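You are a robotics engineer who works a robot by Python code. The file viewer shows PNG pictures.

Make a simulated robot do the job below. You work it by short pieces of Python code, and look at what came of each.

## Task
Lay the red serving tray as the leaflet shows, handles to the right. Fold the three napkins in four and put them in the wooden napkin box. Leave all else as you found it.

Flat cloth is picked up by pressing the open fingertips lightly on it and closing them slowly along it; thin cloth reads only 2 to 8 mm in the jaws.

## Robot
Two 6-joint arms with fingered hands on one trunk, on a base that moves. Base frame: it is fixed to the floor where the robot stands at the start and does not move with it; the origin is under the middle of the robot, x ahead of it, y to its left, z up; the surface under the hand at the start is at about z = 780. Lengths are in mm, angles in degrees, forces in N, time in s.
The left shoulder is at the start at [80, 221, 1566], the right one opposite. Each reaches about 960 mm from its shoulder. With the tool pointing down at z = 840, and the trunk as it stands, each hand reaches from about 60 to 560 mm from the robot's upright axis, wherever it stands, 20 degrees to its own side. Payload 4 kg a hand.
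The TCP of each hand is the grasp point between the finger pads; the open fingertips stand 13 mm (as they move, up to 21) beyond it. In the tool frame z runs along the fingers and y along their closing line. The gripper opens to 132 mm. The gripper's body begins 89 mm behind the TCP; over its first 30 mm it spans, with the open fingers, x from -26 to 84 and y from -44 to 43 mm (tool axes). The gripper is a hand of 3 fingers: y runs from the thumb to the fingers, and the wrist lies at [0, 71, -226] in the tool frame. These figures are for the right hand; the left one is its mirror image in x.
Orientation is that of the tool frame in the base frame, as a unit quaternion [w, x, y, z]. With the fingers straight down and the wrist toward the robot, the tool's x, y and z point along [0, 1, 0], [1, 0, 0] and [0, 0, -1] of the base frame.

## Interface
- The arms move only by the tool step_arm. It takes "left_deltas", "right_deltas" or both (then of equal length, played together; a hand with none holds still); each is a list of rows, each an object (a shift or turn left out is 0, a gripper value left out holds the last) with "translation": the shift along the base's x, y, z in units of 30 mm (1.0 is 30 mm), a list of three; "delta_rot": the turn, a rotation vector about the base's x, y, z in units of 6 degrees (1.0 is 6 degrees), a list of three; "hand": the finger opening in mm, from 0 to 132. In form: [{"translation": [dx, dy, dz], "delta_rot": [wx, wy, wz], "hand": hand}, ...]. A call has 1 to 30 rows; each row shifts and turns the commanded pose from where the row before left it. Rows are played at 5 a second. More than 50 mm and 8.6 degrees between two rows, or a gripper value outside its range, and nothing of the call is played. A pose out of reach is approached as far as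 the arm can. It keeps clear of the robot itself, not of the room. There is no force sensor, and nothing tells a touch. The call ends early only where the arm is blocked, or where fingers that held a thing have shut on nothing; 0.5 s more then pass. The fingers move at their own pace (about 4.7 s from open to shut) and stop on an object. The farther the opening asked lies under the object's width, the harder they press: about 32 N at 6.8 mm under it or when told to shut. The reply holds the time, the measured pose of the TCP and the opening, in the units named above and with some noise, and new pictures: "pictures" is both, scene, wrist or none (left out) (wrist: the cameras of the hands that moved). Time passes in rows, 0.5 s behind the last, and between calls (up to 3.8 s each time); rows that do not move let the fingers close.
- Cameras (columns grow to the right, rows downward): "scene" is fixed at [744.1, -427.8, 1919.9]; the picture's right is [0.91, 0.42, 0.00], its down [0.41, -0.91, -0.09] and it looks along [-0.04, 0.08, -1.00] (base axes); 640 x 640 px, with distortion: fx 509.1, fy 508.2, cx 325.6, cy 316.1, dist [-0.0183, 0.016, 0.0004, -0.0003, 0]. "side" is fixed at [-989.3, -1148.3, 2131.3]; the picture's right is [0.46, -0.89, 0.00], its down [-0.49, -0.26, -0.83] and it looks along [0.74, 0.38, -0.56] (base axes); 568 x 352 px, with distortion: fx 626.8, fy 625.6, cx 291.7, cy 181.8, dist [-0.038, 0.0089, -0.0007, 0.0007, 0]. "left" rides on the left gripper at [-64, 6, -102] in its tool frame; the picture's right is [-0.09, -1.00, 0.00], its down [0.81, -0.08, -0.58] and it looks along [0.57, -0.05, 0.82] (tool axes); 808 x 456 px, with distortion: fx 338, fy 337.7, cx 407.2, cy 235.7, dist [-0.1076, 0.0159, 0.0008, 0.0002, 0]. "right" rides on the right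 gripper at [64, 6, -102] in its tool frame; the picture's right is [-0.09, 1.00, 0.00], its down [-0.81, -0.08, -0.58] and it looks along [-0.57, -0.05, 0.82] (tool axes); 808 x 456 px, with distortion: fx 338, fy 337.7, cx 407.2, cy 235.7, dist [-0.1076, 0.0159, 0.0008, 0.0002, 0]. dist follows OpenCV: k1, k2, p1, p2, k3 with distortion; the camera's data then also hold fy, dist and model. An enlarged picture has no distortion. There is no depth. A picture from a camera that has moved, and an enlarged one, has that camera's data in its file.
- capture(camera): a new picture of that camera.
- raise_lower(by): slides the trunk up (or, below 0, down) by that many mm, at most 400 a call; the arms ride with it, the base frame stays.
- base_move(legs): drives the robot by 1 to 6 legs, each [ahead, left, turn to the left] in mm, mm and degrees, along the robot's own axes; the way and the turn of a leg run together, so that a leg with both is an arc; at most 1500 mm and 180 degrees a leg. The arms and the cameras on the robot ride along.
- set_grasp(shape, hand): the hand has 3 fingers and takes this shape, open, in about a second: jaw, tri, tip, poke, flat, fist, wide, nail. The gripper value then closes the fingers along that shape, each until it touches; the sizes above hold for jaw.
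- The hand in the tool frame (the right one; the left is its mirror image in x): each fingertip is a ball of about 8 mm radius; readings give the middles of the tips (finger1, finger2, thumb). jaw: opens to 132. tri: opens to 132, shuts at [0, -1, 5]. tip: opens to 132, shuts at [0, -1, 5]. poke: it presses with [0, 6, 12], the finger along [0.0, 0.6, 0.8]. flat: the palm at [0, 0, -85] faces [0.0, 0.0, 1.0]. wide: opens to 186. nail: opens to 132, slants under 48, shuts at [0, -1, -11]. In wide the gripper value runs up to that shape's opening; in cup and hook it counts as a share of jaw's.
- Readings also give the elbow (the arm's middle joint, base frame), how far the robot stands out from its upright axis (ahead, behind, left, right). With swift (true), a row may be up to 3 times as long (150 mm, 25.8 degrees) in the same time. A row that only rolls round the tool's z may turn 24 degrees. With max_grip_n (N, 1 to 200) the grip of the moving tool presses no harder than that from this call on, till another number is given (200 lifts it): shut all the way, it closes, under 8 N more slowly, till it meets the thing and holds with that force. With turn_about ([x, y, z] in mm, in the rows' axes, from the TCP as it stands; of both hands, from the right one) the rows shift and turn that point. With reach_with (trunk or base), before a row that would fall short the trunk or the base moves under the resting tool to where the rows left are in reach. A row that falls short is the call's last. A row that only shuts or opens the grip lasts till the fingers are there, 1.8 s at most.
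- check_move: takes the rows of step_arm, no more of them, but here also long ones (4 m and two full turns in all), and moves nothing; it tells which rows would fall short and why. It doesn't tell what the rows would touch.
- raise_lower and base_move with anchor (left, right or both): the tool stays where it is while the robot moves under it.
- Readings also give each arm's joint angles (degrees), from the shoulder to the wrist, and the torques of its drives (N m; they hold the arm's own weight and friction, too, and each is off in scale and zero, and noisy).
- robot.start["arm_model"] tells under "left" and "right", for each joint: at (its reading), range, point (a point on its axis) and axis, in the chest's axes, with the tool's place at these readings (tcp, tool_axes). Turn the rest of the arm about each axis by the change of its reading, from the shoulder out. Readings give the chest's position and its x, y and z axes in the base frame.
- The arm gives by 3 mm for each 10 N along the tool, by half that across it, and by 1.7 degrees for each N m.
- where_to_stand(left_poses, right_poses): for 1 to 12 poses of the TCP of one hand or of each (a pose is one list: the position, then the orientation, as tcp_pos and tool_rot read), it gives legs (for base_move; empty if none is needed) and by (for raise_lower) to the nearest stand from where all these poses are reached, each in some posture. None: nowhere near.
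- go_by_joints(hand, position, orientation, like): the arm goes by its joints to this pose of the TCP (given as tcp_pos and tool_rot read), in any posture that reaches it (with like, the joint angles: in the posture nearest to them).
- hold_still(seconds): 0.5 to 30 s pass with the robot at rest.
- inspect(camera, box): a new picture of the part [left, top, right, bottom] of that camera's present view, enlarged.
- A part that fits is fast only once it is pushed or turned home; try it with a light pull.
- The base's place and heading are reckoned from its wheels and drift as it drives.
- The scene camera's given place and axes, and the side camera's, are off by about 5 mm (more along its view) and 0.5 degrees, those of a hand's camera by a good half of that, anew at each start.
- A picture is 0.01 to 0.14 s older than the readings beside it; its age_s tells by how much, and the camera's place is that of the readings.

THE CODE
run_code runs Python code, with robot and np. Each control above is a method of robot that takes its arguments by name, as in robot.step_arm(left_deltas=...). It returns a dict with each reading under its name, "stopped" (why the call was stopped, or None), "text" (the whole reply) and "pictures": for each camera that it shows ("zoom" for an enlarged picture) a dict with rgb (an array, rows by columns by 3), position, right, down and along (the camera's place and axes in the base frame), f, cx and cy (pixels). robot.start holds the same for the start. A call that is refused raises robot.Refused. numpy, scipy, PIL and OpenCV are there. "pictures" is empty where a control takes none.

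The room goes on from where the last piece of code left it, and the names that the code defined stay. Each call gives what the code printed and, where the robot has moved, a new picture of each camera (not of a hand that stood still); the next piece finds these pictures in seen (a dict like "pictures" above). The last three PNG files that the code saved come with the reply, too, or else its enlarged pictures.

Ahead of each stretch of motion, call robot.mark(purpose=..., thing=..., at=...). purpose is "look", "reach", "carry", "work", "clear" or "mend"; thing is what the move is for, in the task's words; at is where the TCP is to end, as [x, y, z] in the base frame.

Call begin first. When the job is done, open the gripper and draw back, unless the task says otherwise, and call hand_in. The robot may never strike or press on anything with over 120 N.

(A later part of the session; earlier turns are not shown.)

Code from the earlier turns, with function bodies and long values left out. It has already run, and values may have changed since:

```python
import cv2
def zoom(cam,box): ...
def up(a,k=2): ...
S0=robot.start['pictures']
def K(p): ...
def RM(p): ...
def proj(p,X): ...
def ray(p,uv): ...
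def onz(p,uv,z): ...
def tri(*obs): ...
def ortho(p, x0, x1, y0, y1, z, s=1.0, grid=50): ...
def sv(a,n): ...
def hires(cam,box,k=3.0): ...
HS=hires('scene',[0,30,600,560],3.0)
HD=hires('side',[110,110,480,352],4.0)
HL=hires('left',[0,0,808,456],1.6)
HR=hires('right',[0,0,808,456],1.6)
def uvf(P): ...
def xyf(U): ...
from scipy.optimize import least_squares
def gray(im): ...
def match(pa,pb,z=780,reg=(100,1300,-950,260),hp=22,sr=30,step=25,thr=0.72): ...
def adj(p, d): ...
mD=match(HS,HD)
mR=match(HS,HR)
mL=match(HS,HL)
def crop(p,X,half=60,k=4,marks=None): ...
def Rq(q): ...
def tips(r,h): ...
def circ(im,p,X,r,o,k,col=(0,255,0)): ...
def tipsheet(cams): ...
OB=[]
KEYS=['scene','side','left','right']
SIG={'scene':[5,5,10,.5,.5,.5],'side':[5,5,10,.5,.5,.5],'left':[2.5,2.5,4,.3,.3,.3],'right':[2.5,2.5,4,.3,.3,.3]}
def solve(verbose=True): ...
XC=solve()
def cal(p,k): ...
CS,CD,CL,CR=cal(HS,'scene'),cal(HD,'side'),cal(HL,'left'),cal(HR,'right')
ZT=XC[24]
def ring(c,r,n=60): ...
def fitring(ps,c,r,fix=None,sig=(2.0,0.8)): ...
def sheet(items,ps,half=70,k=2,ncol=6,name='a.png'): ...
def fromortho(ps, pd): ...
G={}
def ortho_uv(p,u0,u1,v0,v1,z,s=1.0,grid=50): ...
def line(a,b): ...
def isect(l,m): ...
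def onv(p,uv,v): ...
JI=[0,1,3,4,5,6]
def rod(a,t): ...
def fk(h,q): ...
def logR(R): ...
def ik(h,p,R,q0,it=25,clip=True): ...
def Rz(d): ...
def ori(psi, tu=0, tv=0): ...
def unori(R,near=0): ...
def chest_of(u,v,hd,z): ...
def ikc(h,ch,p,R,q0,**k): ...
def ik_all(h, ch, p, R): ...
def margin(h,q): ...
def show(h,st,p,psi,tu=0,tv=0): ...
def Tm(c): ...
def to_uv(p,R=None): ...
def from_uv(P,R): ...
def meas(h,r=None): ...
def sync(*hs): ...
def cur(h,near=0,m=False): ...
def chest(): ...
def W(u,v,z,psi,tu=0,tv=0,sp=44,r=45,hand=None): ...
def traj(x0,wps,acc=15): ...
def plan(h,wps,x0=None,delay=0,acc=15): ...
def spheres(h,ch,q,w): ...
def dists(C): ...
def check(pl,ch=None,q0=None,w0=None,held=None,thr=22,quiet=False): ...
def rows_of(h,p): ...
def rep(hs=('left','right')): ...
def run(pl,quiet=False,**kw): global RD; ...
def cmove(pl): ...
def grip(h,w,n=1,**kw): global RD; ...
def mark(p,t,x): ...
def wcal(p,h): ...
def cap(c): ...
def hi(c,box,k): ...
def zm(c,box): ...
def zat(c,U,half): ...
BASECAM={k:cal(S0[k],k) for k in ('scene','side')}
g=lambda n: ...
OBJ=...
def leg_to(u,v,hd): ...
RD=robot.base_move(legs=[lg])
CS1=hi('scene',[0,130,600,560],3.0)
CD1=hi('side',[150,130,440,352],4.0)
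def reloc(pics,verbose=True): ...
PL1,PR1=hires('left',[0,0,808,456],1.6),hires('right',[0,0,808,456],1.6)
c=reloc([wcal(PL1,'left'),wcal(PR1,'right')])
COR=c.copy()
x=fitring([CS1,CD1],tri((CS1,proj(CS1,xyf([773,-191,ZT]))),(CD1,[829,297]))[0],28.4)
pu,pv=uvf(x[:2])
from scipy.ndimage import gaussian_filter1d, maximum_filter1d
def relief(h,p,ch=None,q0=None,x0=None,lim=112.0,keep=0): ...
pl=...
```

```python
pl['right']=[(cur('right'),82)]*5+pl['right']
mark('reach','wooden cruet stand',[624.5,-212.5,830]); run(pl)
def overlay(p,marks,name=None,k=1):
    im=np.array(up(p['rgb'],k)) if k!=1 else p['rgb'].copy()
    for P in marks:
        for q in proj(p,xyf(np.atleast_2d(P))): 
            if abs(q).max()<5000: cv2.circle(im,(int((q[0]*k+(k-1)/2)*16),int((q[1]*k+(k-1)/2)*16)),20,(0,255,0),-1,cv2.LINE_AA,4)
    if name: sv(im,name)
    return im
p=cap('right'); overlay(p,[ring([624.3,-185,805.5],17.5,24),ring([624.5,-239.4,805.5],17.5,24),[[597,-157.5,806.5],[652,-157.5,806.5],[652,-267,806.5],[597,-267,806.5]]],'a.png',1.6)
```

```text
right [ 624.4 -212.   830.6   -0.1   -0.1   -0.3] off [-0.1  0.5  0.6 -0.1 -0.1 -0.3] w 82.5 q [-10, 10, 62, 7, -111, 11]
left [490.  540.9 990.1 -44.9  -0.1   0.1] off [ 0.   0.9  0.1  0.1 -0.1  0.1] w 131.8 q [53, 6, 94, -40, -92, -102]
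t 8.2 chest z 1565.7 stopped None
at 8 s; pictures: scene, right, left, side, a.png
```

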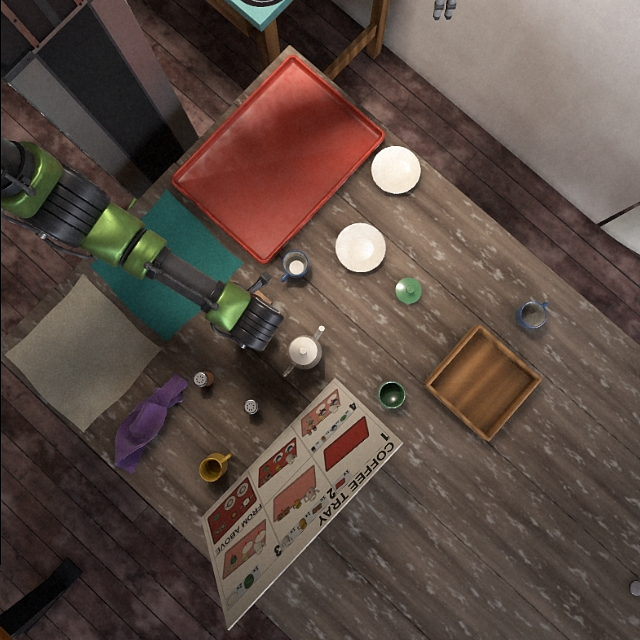

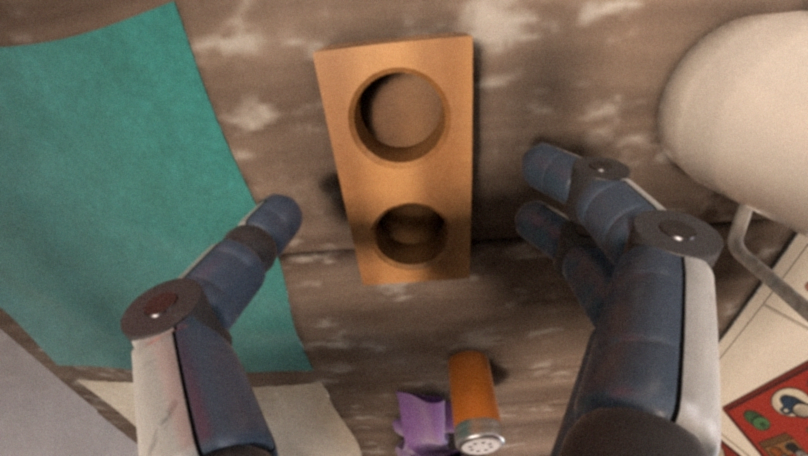

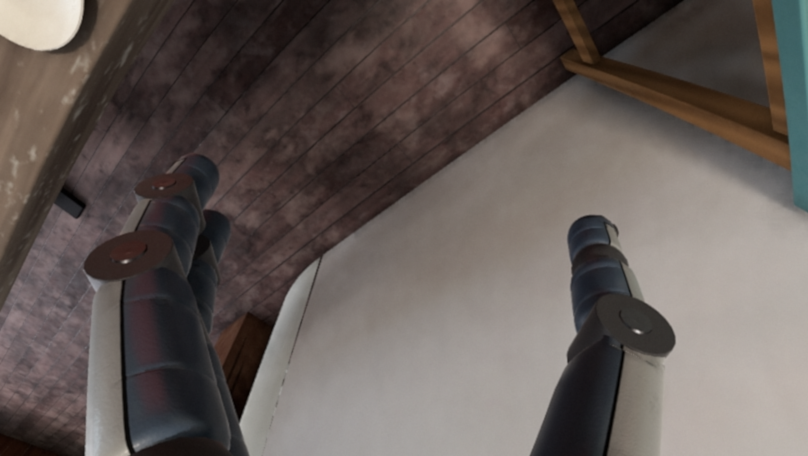

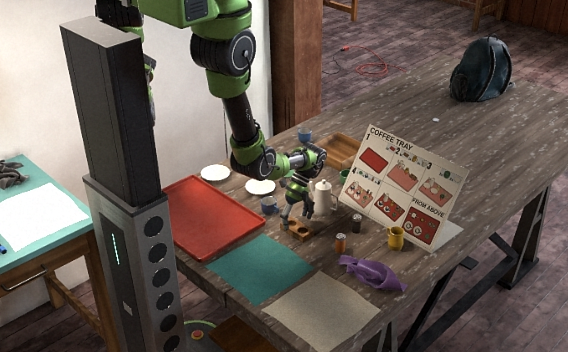

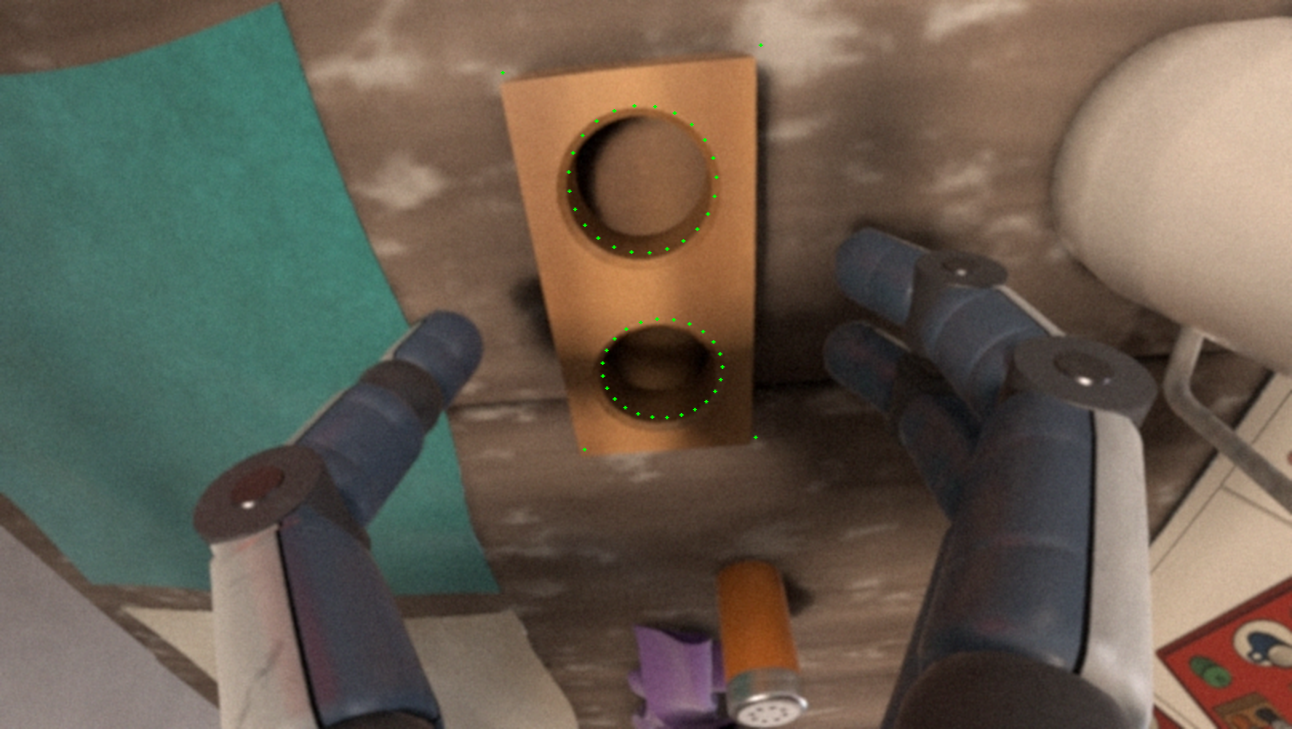

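```python
s=open('/workdir/runs/start0/mv.py').read()
s=s.replace("ym=.62*a+28","ym=min(70,58+.3*a); y2=a+8+.4*(ym-a-8)").replace("(s*12,a+9,-20,11)","(s*12,y2,-15,11)").replace("(0,-a-9,-20,11)","(0,-y2,-15,11)").replace("ym,-48,13","ym,-45,14")
open('/workdir/runs/start0/mv.py','w').write(s); exec(s)
mark('reach','wooden cruet stand',[623.7,-213,801])
run({'right':plan('right',[W(623.7,-213,801,-0.4,sp=16,hand=68)])})
grip('right',0,max_grip_n=18); print(RD['right_fingertips']); rep(['right'])
```

```text
right [ 623.3 -212.7  802.    -0.6   -0.2   -0.3] off [-0.4  0.3  1.  -0.2 -0.2 -0.3] w 66.7 q [-10, 12, 53, 7, -104, 10]
t 9.4 chest z 1565.7 stopped None
grip [50.5] None 11.0
[[12.3, 33.4, 5.3], [-11.9, 32.1, 4.8], [-0.8, -32.8, 3.4]]
right [ 623.2 -212.7  801.8   -0.6   -0.2   -0.3] off [-0.5  0.3  0.8 -0.2 -0.2 -0.3] w 50.5 q [-10, 12, 53, 7, -104, 10]
t 11.0 chest z 1565.7 stopped None
at 11 s; pictures: scene, right, side
```

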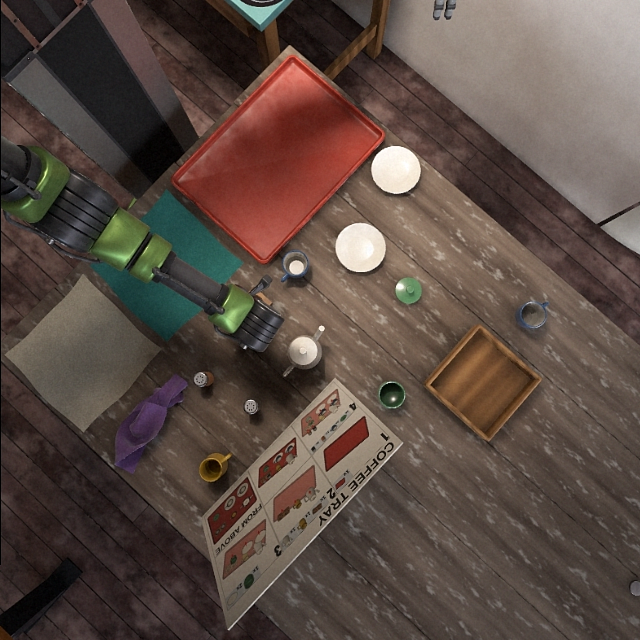

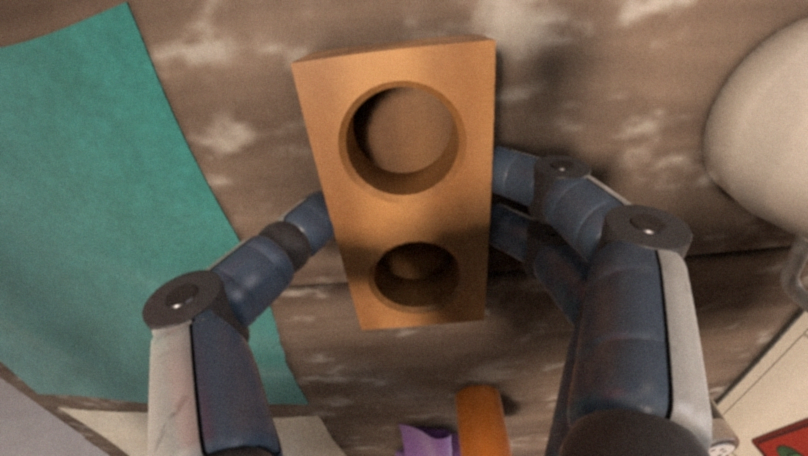

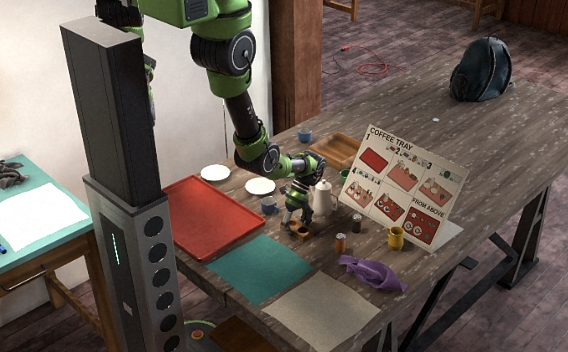

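```python
pl={'right':plan('right',[W(620,-213,838,-0.4,sp=25,r=25),W(520,-190,842,-0.4,r=60,sp=38),W(504.5,-28.5,838,-0.6,r=20,sp=38),W(504.5,-28.5,809,-0.6,sp=14)])}
check(pl,held={'right':[(-19,45)]})
mark('carry','wooden cruet stand',[504.5,-28.5,804]); run(pl); print(RD['right_joint torques'])
run({'right':plan('right',[W(504.5,-28.5,804,-0.6,sp=4)])}); print(RD['right_joint torques'])
```

```text
right rows 12 ik err 0.0 margin 1 @3 [-14, -1, 76, 10, -114, 16] max step 8 end [-41, 7, 61, 26, -99, 39]
  near: {'r:table': (8, 'held', 0)} arms (238, 'elbow', 'wrist', 9)
right [503.8 -27.9 810.   -0.5  -0.2  -0.4] off [-0.7  0.6  1.   0.1 -0.2 -0.4] w 50.5 q [-42, 6, 62, 26, -99, 40]
t 13.8 chest z 1565.7 stopped None
[0.54, 9.79, -0.27, 6.67, 0.27, -0.36, -0.06]
right [504.3 -27.4 807.1  -0.6   0.   -0.3] off [-0.2  1.1  3.1 -0.   0.  -0.3] w 50.5 q [-42, 7, 61, 26, -98, 40]
t 14.5 chest z 1565.8 stopped None
[-0.68, 9.77, 0.32, 6.2, 0.09, 0.14, -0.11]
at 14 s; pictures: scene, right, side
```

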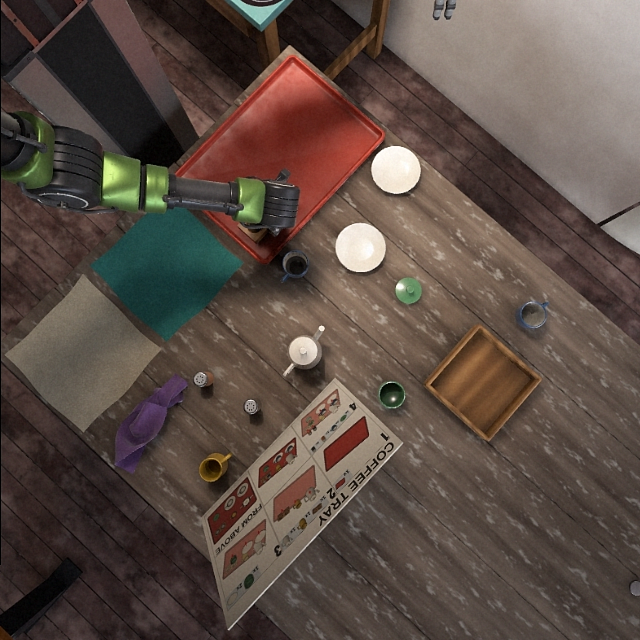

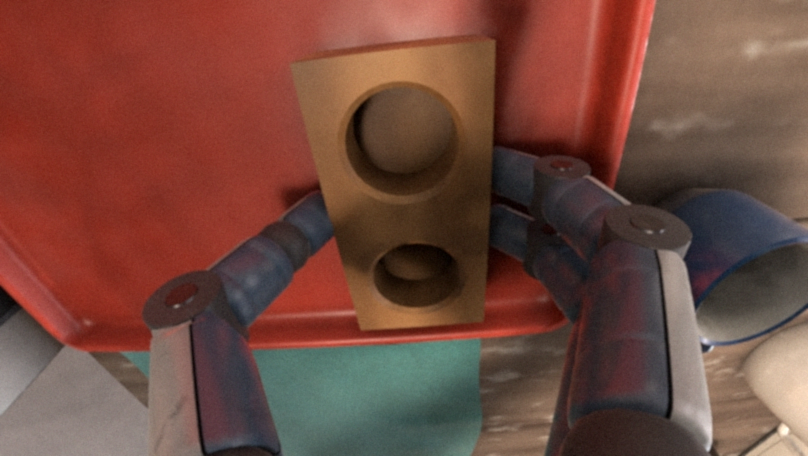

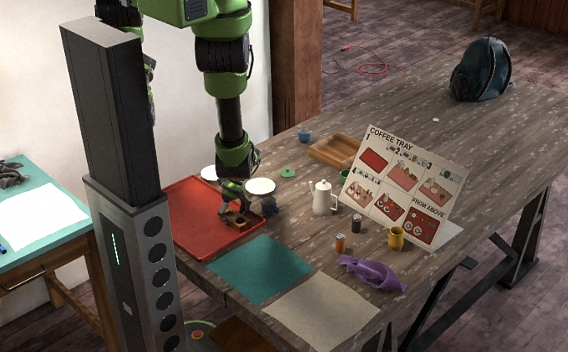

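```python
mark('clear','wooden cruet stand',[504.5,-28.5,850]); grip('right',70)
OBJ['stand']=(504.5,-28,58,813)
pl={'right':relief('right',plan('right',[W(504.5,-28.5,850,-3,sp=30,r=25),W(600,-250,935,-95,r=120),W(795,-497,950,-180)]))}
check(pl); cmove(pl)
ch=chest(); ch2=(ch[0]-[0,0,60],ch[1]); qe=check(pl,quiet=True)
p2={'right':plan('right',[W(799.5,-500.5,826,-180,sp=25)],x0=[795,-497,890,-180,0,0])}; qe=check(p2,ch2,qe)
p3=plan('right',[W(792,-498,885,-178,r=30,sp=25),W(640,-250,915,-90,r=150),W(504,105,885,11,r=30),W(504,105,832,11,sp=18)],x0=[799.5,-500.5,826,-180,0,0])
p3={'right':relief('right',p3,ch2,qe['right'],np.array([799.5,-500.5,826,-180,0,0]))}; check(p3,ch2,qe,held={'right':[(-44,27)]})
```

```text
grip [70.1] None 15.7
right max lean 0.0
right rows 27 ik err 0.0 margin 10 @2 [-39, 2, 75, 29, -105, 46] max step 6 end [26, 17, 72, 21, -54, 147]
  near: {'r:stand': (-13, 'tip', 0), 'r:table': (17, 'tip', 0)} arms (236, 'elbow', 'wrist', 1)
right every row is in reach
right fingertips at the last pose, as now bent (base frame): [[566.0, -705.0, 946.0], [573.0, -682.0, 946.0], [653.0, -720.0, 947.0]]
right rows 5 ik err 0.0 margin 26 @0 [26, 17, 70, 21, -53, 146] max step 6 end [26, 21, 55, 25, -42, 140]
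  near: {'r:jug': (6, 'tip', 2), 'r:leaflet': (18, 'fing', 4)} arms (282, 'shoulder', 'shoulder', 4)
right max lean 7.0
right rows 31 ik err 0.0 margin 3 @26 [-53, 12, 79, 30, -112, 50] max step 7 end [-54, 21, 57, 28, -107, 45]
  near: {'r:blk': (21, 'held', 7), 'r:org': (19, 'held', 9), 'r:jug': (-11, 'held', 2), 'r:table': (6, 'held', 30)} arms (124, 'elbow', 'wrist', 27)
at 16 s; pictures: scene, right, side
```

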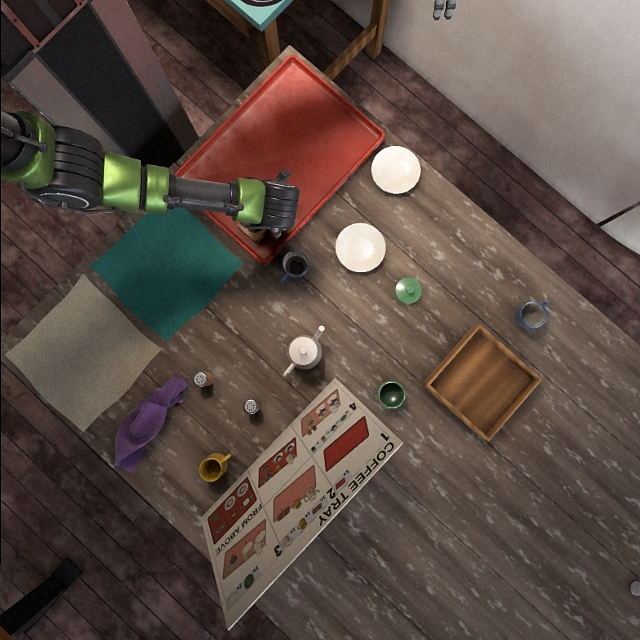

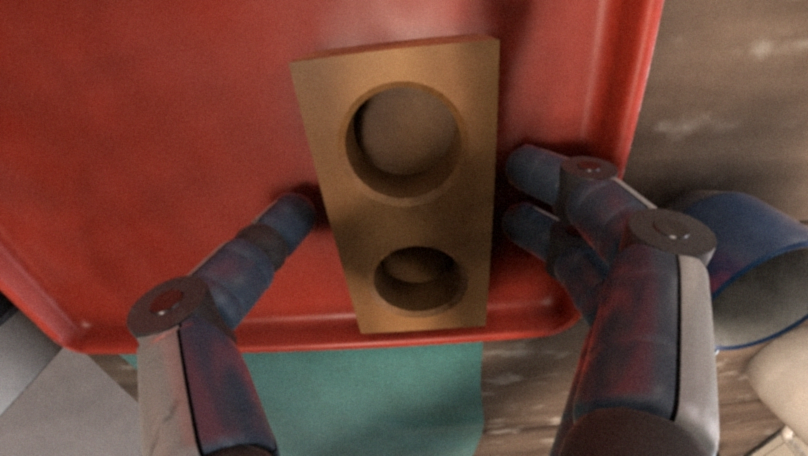

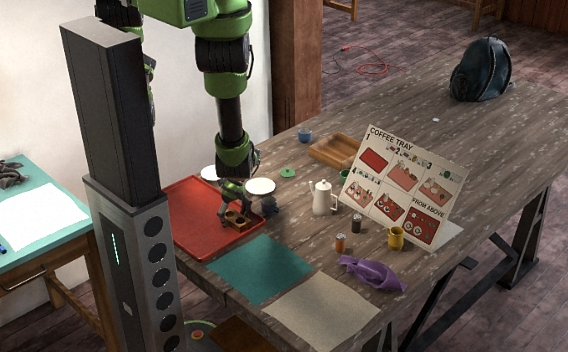

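```python
def trunk(by,**k):
    global RD
    RD=robot.raise_lower(by=by,**k); sync(); rep()
mark('reach','yellow jug',[799.5,-500.5,826]); run(pl); trunk(-60)
p=cap('right'); overlay(p,[ring(g('jug'),22.6,24),[[808.3,-454,830.3]]],'a.png',1.6)
```

```text
right [ 795.1 -497.1  951.  -179.9    0.1    0.1] off [ 0.1 -0.1  1.   0.1  0.1  0.1] w 70.1 q [26, 16, 74, 20, -55, 147]
t 21.6 chest z 1565.7 stopped None
left [489.7 539.9 931.4 -44.9   0.    0.2] off [0. 0. 0. 0. 0. 0.] w 131.8 q [53, 6, 94, -40, -92, -102]
right [ 794.3 -497.3  891.5 -179.9    0.1   -0.1] off [0. 0. 0. 0. 0. 0.] w 70.1 q [26, 16, 74, 20, -55, 147]
t 23.0 chest z 1505.7 stopped None
at 23 s; pictures: scene, right, left, side, a.png
```

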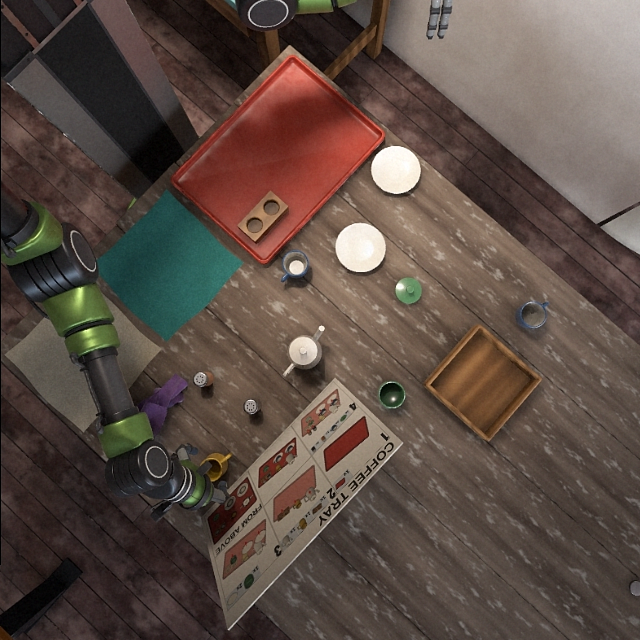

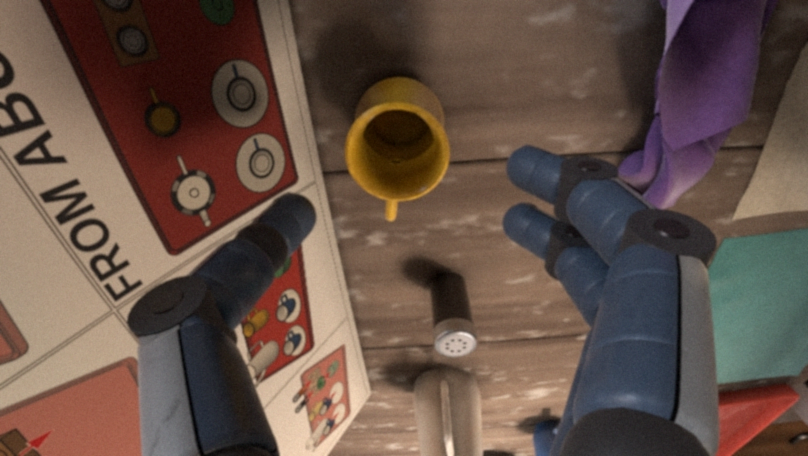

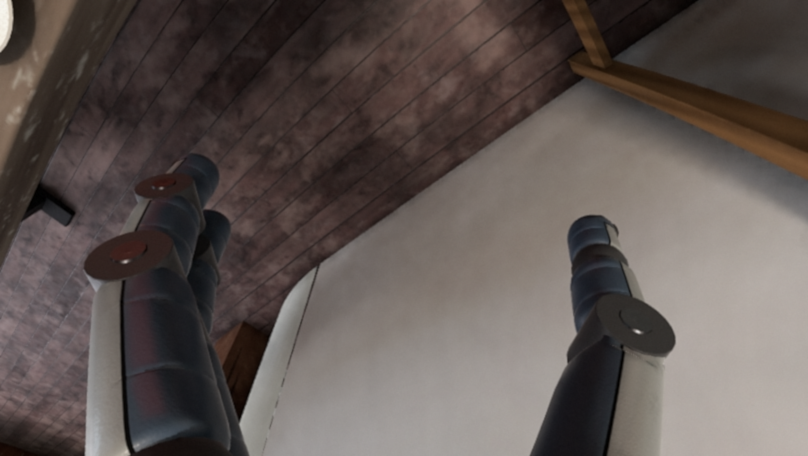

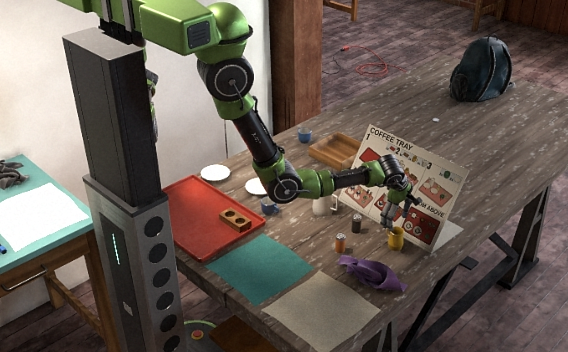

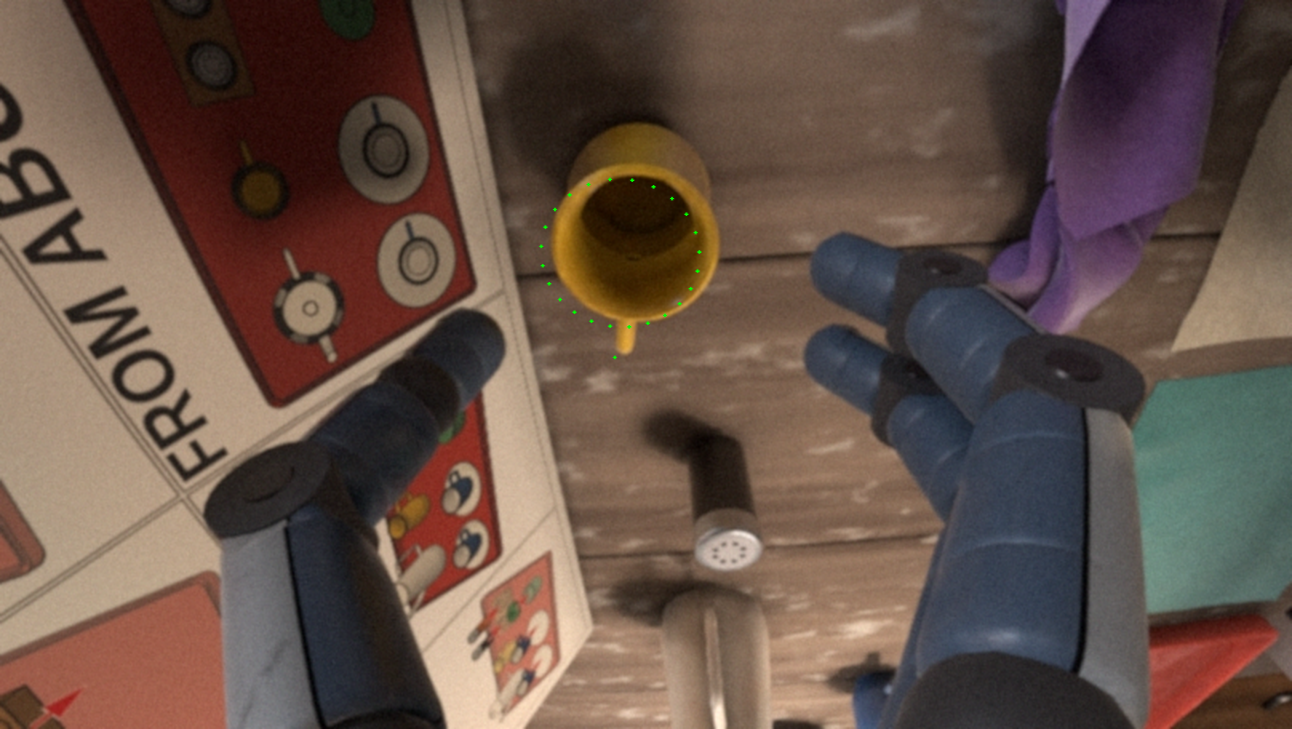

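```python
WM=[('right',HR,0,mR),('left',HL,0,mL)]; CORS=[np.zeros(3),COR.copy()]; STAND=1
def wc(p,d,c):
    q=adj(p,d); Rc,t=Tm(c); q['position']=Rc@q['position']+t
    for k in ('right','down','along'): q[k]=Rc@q[k]
    return q
def addw(h,p=None):
    p=p or hires(h,[0,0,808,456],1.3); m=match(CS,wcal(p,h),ZT,sr=16); q={k:v for k,v in p.items() if k!='rgb'}; print(h,'matches',len(m))
    if len(m)>4: WM.append((h,q,STAND,m))
    return p
def solve2():
    global XC,COR,CS,CD,ZT,CORS
    def res(x,parts=False):
        D={k:x[6*i:6*i+6] for i,k in enumerate(KEYS)}; z=x[24]; C=[np.zeros(3)]+list(x[25:].reshape(-1,3)); r=[]; S=adj(HS,D['scene'])
        for pb,m in [(adj(HD,D['side']),mD)]+[(wc(p,D[h],C[s]),m) for h,p,s,m in WM]:
            e=(np.atleast_2d(onz(S,m[:,:2],z))-np.atleast_2d(onz(pb,m[:,2:],z)))[:,:2]
            r.append(e if parts else (np.sign(e)*np.sqrt(np.log1p((e/0.9)**2))*min(1,np.sqrt(12/len(m)))).ravel())
        if parts: return r
        for k,p,X,uv,s in OB: r.append((proj(adj(p,D[k]),X)-uv)/s)
        for k in KEYS: r.append(D[k]/SIG[k])
        r.append([(z-ZPRI[0])/ZPRI[1]]); r.append((x[25:].reshape(-1,3)/[40,40,2]).ravel())
        return np.concatenate(r)
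    x=least_squares(res,np.r_[XC,np.concatenate(CORS[1:])],x_scale=np.r_[np.concatenate([SIG[k] for k in KEYS]),5,[5,5,.3]*(len(CORS)-1)]).x
    print([(len(e),np.median(e,0).round(1).tolist(),np.median(abs(e)).round(1)) for e in res(x,True)])
    XC=x[:25]; CORS=[np.zeros(3)]+list(x[25:].reshape(-1,3)); COR=CORS[STAND].copy(); ZT=x[24]; CS,CD=cal(HS,'scene'),cal(HD,'side'); BASECAM.update({k:cal(S0[k],k) for k in ('scene','side')})
    for i,k in enumerate(KEYS): print(k,np.round(XC[6*i:6*i+6],2).tolist())
    print('z',round(ZT,1),'cor',[c.round(2).tolist() for c in CORS[1:]])
ZPRI=(780,5)
addw('left',PL1); addw('right',PR1); P2=addw('right'); solve2()
def wfit(p,U,r,fixr=True):
    x=fitring([p],xyf(U),r,fix=[2],sig=(4,2,1)); return np.r_[uvf(x[:3]),x[3]]
for n in ('jug',): G[n]=fitring([CS,CD],G[n][:3],G[n][3]); print(g(n),G[n][3])
p=wcal(P2,'right'); j=wfit(p,[796,-504,g('jug')[2]],23); print(j, cur('right',-180,True))
overlay(p,[ring(j,j[3],24)],'a.png');
```

```text
left matches 90
right matches 28
right matches 46
[(77, [-0.3, 0.0], np.float64(0.5)), (70, [0.1, -0.1], np.float64(0.4)), (7, [-12.4, 0.3], np.float64(2.0)), (90, [-0.2, -0.1], np.float64(0.3)), (28, [-0.1, 0.0], np.float64(0.2)), (46, [0.6, 0.1], np.float64(0.5))]
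scene [-1.52, -5.54, -4.2, 0.42, 0.17, 0.03]
side [-0.45, 0.03, 7.51, -0.04, 0.27, 0.05]
left [1.54, -1.82, -0.16, 0.1, 0.29, -0.08]
right [1.36, 2.36, -1.53, -0.27, -0.29, 0.08]
z 782.0 cor [[1.01, -1.78, 0.17]]
[ 797.6 -502.5  851.1] 22.62594783966818
[ 796.8 -501.3  851.1   22. ] [ 793.6 -496.8  891.5 -180.1    0.1   -0.1]
at 23 s; pictures: a.png
```

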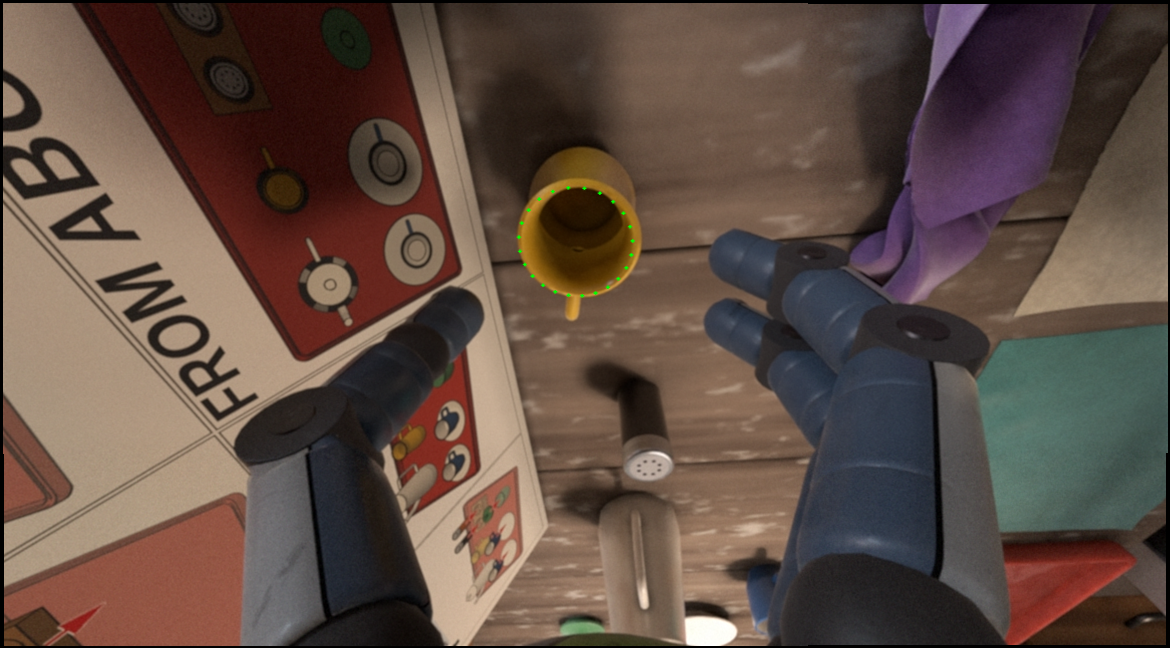

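```python
WM=[w for w in WM if len(w[3])>10]
mark('reach','yellow jug',[797,-502.3,826])
pl={'right':plan('right',[W(797,-502.3,868,-181,sp=22,r=12),W(797,-502.3,826,-181,sp=18)])}; run(pl)
grip('right',0,max_grip_n=18); print(RD['right_fingertips'])
sv(ortho_uv(CS,260,620,-150,340,799.5,3,50),'a.png')
for n in ('s1','s2','cup1','lid','knob','blk','org'):
    G[n]=fitring([CS,CD],G[n][:3],G[n][3]); print(n,g(n),G[n][3].round(1))
G['cup2']=fitring([CS],G['cup2'][:3],28.8,fix=[2]); print(g('cup2'))
```

```text
right [ 797.4 -502.5  825.9  178.8   -0.1    0.1] off [ 0.4 -0.2 -0.1 -0.2 -0.1  0.1] w 70.1 q [27, 20, 57, 24, -43, 142]
t 24.5 chest z 1505.7 stopped None
grip [38.8] None 26.5
[[11.8, 27.5, 5.6], [-11.8, 28.6, 4.5], [0.5, -27.2, 2.9]]
s1 [655.8 258.1 799.1] 56.8
s2 [714.8  66.9 799.1] 56.9
cup1 [633.7 -61.5 833.8] 27.4
lid [860.2  65.8 791.2] 29.8
knob [860.9  65.9 810.6] 7.7
blk [ 772.2 -351.7  842.6] 14.1
org [ 655.2 -381.   843.5] 13.9
[1097.4  195.5  833.7]
at 27 s; pictures: scene, right, side, a.png
```

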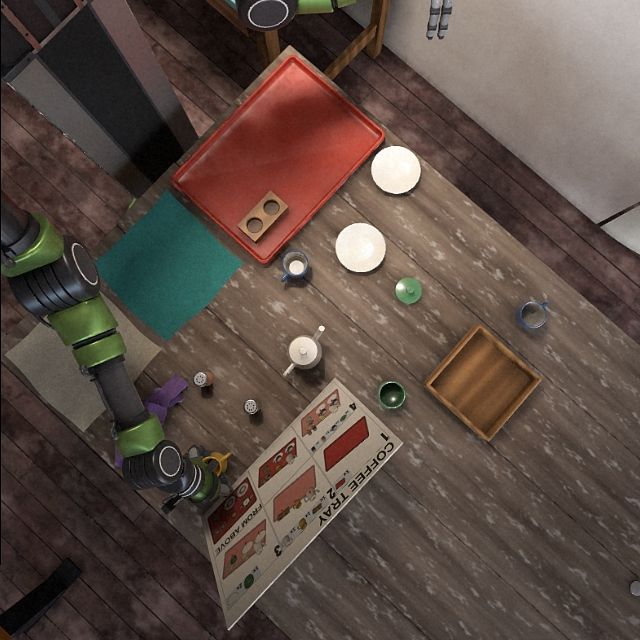

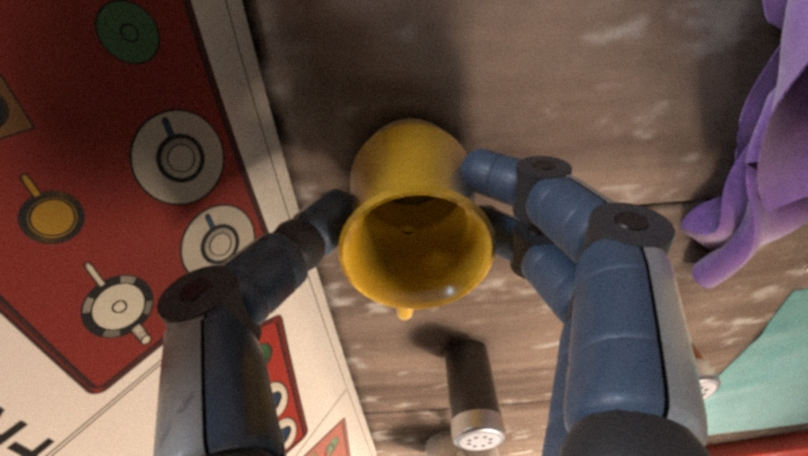

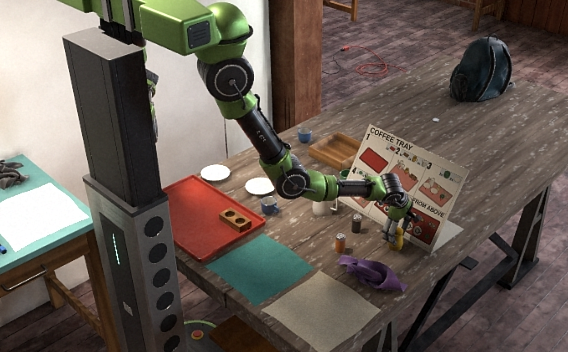

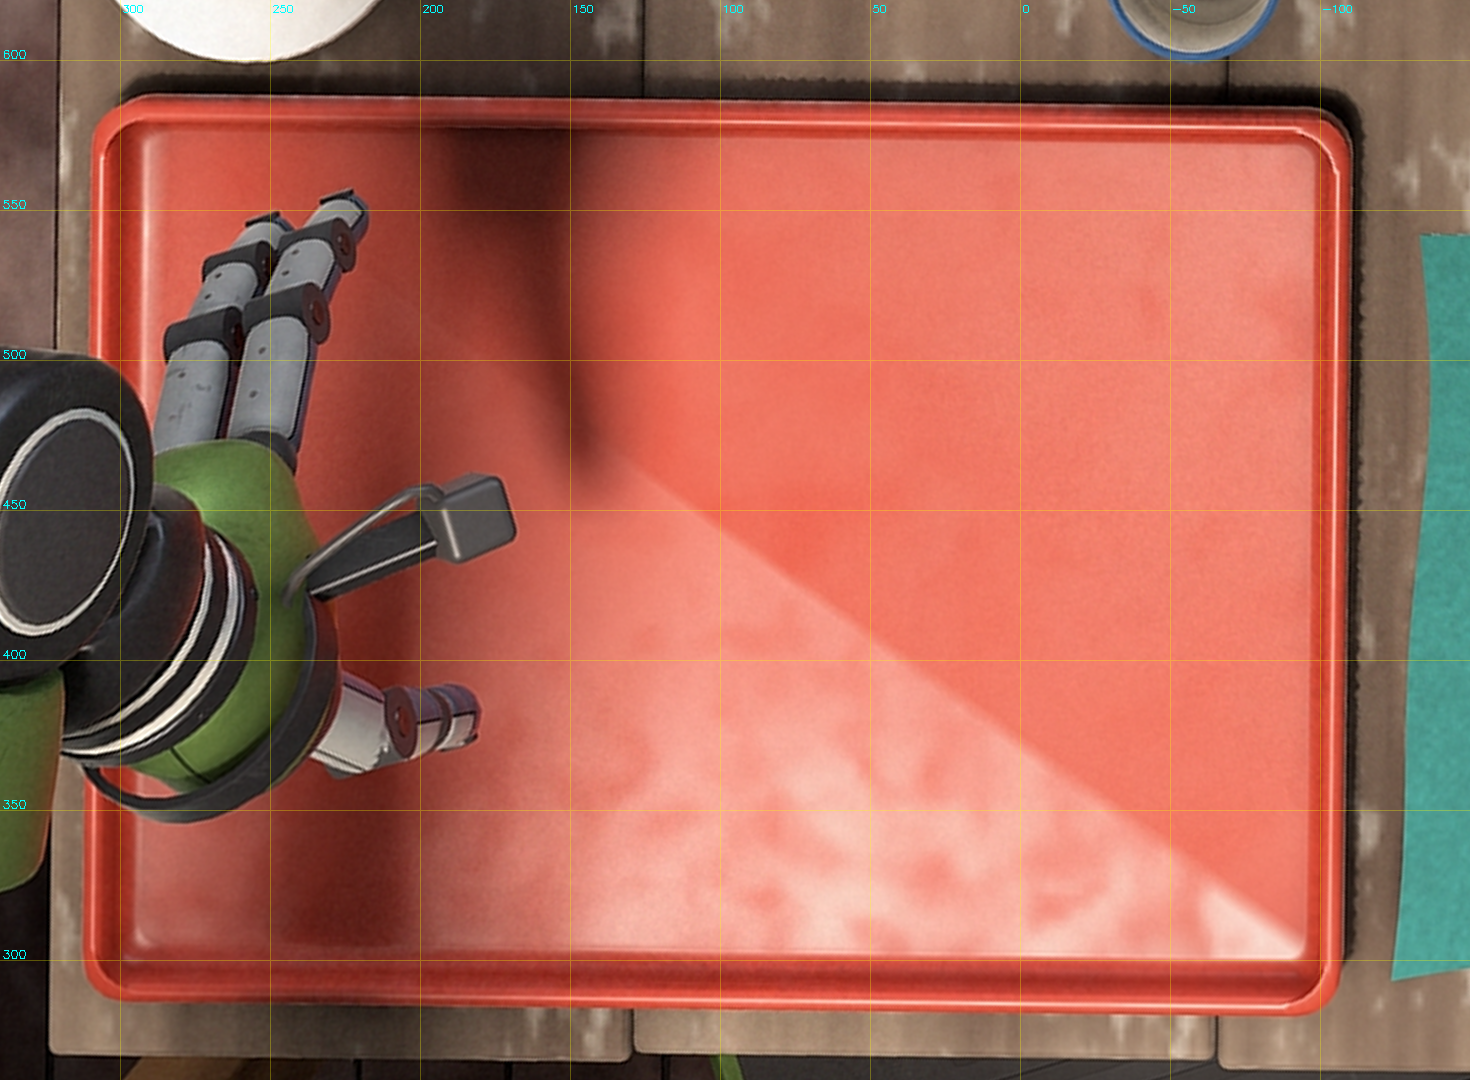

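```python
OBJ.pop('jug')
pl={'right':relief('right',plan('right',[W(790,-500,895,-179,r=30,sp=25),W(630,-260,925,-90,r=150),W(502,104.5,885,11,r=30),W(501.5,104.5,845,11,sp=18)]))}
check(pl,held={'right':[(-44,27)]})
mark('carry','yellow jug',[501.5,104.5,832]); run(pl)
p=hi('right',[250,80,600,400],2); sv(p['rgb'],'a.png')
d=zat('side',[502,105,830],28); s_=zat('scene',[502,105,830],55); sv(d['rgb'],'b.png'); sv(s_['rgb'],'c.png')
```

```text
right max lean 7.0
right rows 31 ik err 0.0 margin 3 @26 [-52, 10, 82, 30, -112, 52] max step 6 end [-55, 19, 61, 28, -109, 46]
  near: {'r:table': (8, 'held', 0)} arms (120, 'elbow', 'wrist', 28)
right [501.8 105.2 844.8  10.5   0.1  -0.2] off [ 0.3  0.7 -0.2 -0.5  0.1 -0.2] w 38.1 q [-55, 19, 62, 28, -109, 47]
t 33.7 chest z 1505.7 stopped None
at 34 s; pictures: scene, right, side, a.png, b.png, c.png
```

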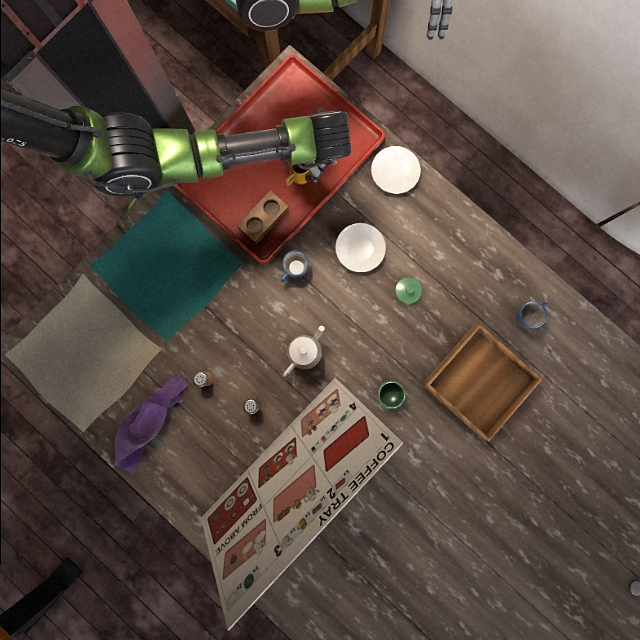

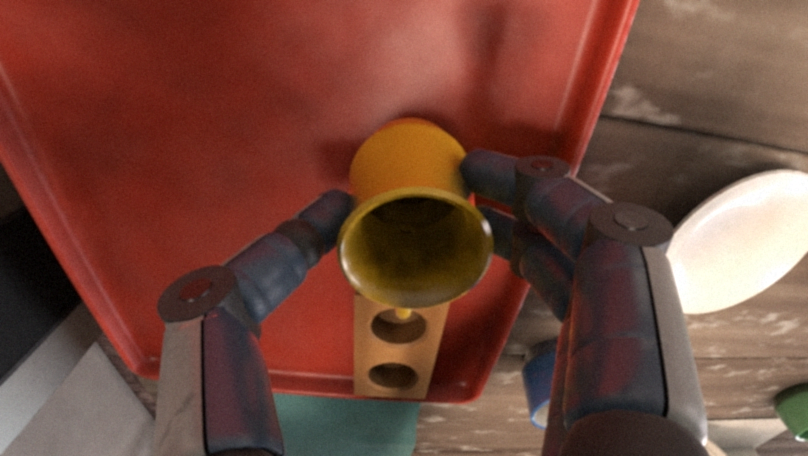

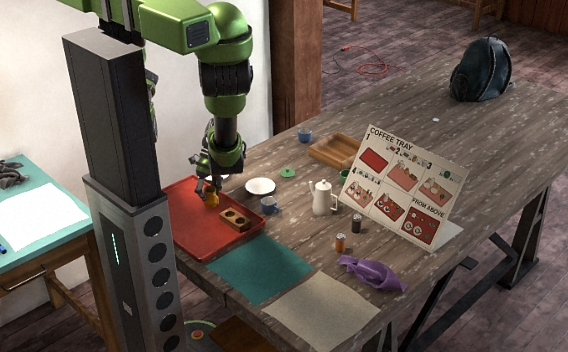

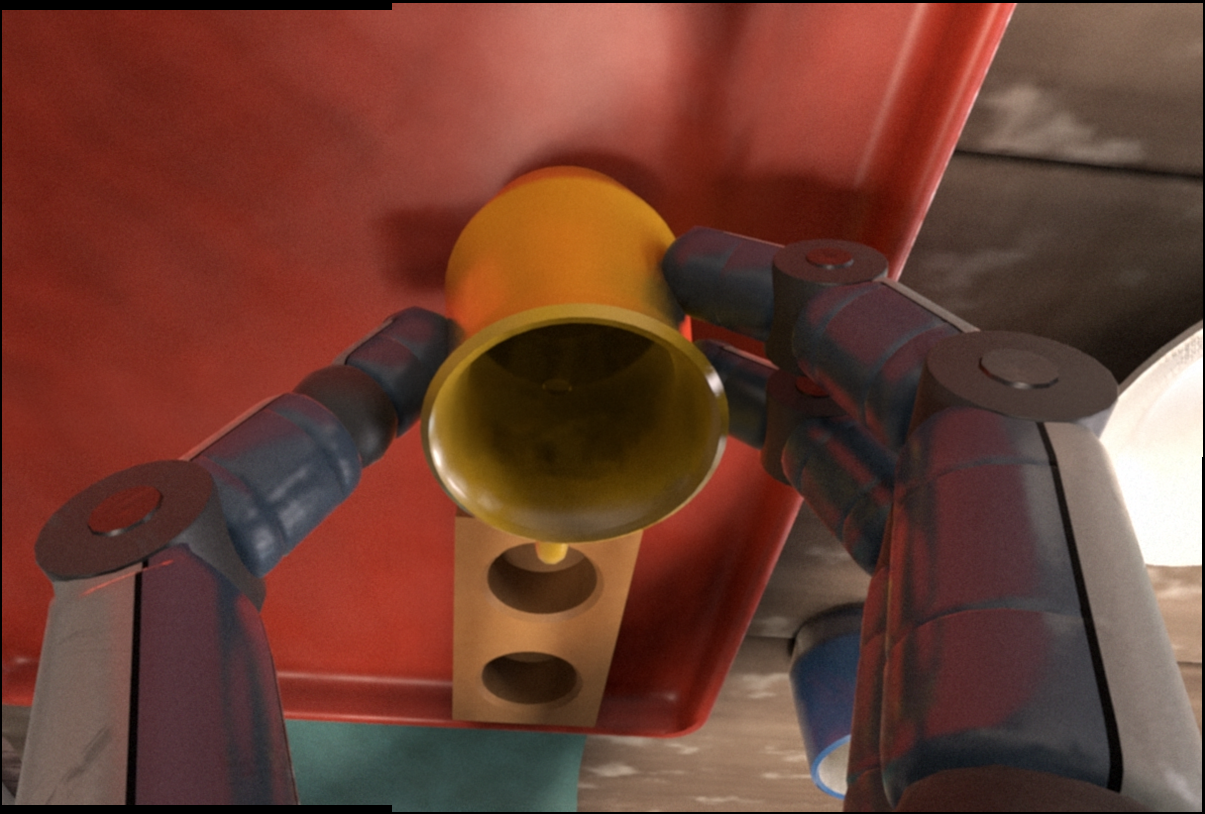

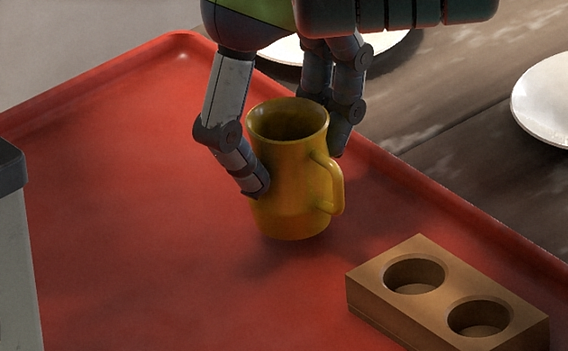

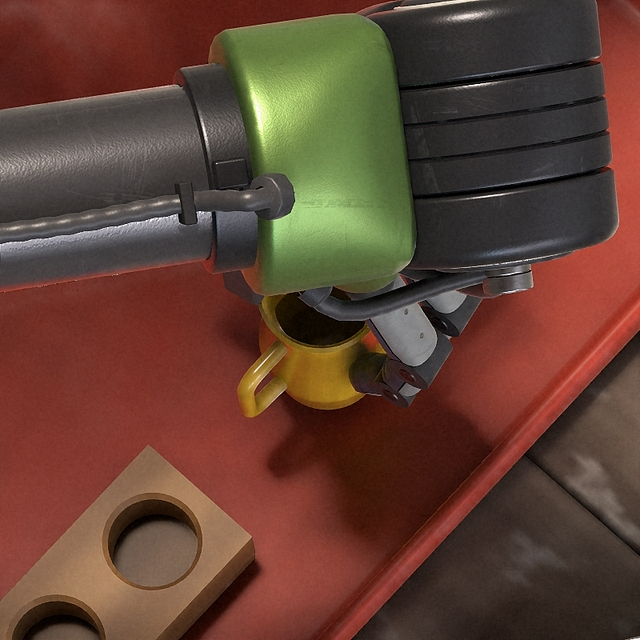

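```python
run({'right':plan('right',[W(501.3,104.2,831,11,sp=7)])})
mark('clear','yellow jug',[501.3,104.2,885]); grip('right',72)
OBJ['jug']=(504,105,27,857)
a,b=zat('scene',[778,-191,870],50),zat('side',[778,-191,870],28)
x=fitring([a,b],G['pottop'][:3],28.4); G['pottop']=x; pu,pv=uvf(x[:2]); print(pu,pv,x)
OBJ.update(pot=(pu,pv,33,915),poth=(pu+2,pv-50,14,876),pots=(pu-3,pv+55,12,886))
for psi in (-20,-30): print(show('right',(204,-62,0,1505),(pu,pv,852),psi),show('right',(204,-62,0,1505),(pu,pv,935),psi),show('right',(204,-62,0,1505),(505,228,858),psi))
pl={'right':relief('right',plan('right',[W(501.3,104.2,888,9,sp=25,r=15,hand=72),W(680,-70,955,-20,r=70,hand=100),W(pu,pv,945,-30,r=25),W(pu,pv,905,-30,sp=20)]))}
check(pl); cmove(pl)
```

```text
right [501.7 104.5 831.8  10.5   0.3  -0. ] off [ 0.4  0.3  0.8 -0.5  0.3 -0. ] w 38.1 q [-55, 20, 59, 28, -107, 46]
t 34.8 chest z 1505.8 stopped None
grip [71.3] None 36.1
778.4230769658486 -192.52482441921933 [ 688.1 -411.7  891.    28.5]
[-7, 37, 32, 17, -106, 26] m8 [-7, 31, 58, 20, -124, 33] m-9 [-59, 36, 37, 40, -83, 71] m20
[-6, 35, 37, 23, -105, 35] m10 [-5, 29, 61, 26, -122, 43] m-6 [-59, 32, 43, 41, -79, 80] m27
right max lean 23.0
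right rows 17 ik err 0.0 margin 3 @16 [-5, 20, 71, 24, -112, 38] max step 9 end [-5, 20, 71, 24, -112, 38]
  near: {'r:pot': (14, 'tip', 15), 'r:jug': (7, 'tip', 0)} arms (119, 'elbow', 'wrist', 2)
right every row is in reach
right fingertips at the last pose, as now bent (base frame): [[725.0, -436.0, 909.0], [707.0, -452.0, 906.0], [657.0, -379.0, 894.0]]
at 36 s; pictures: scene, right, side, 149_zoom.png, 150_zoom.png
```

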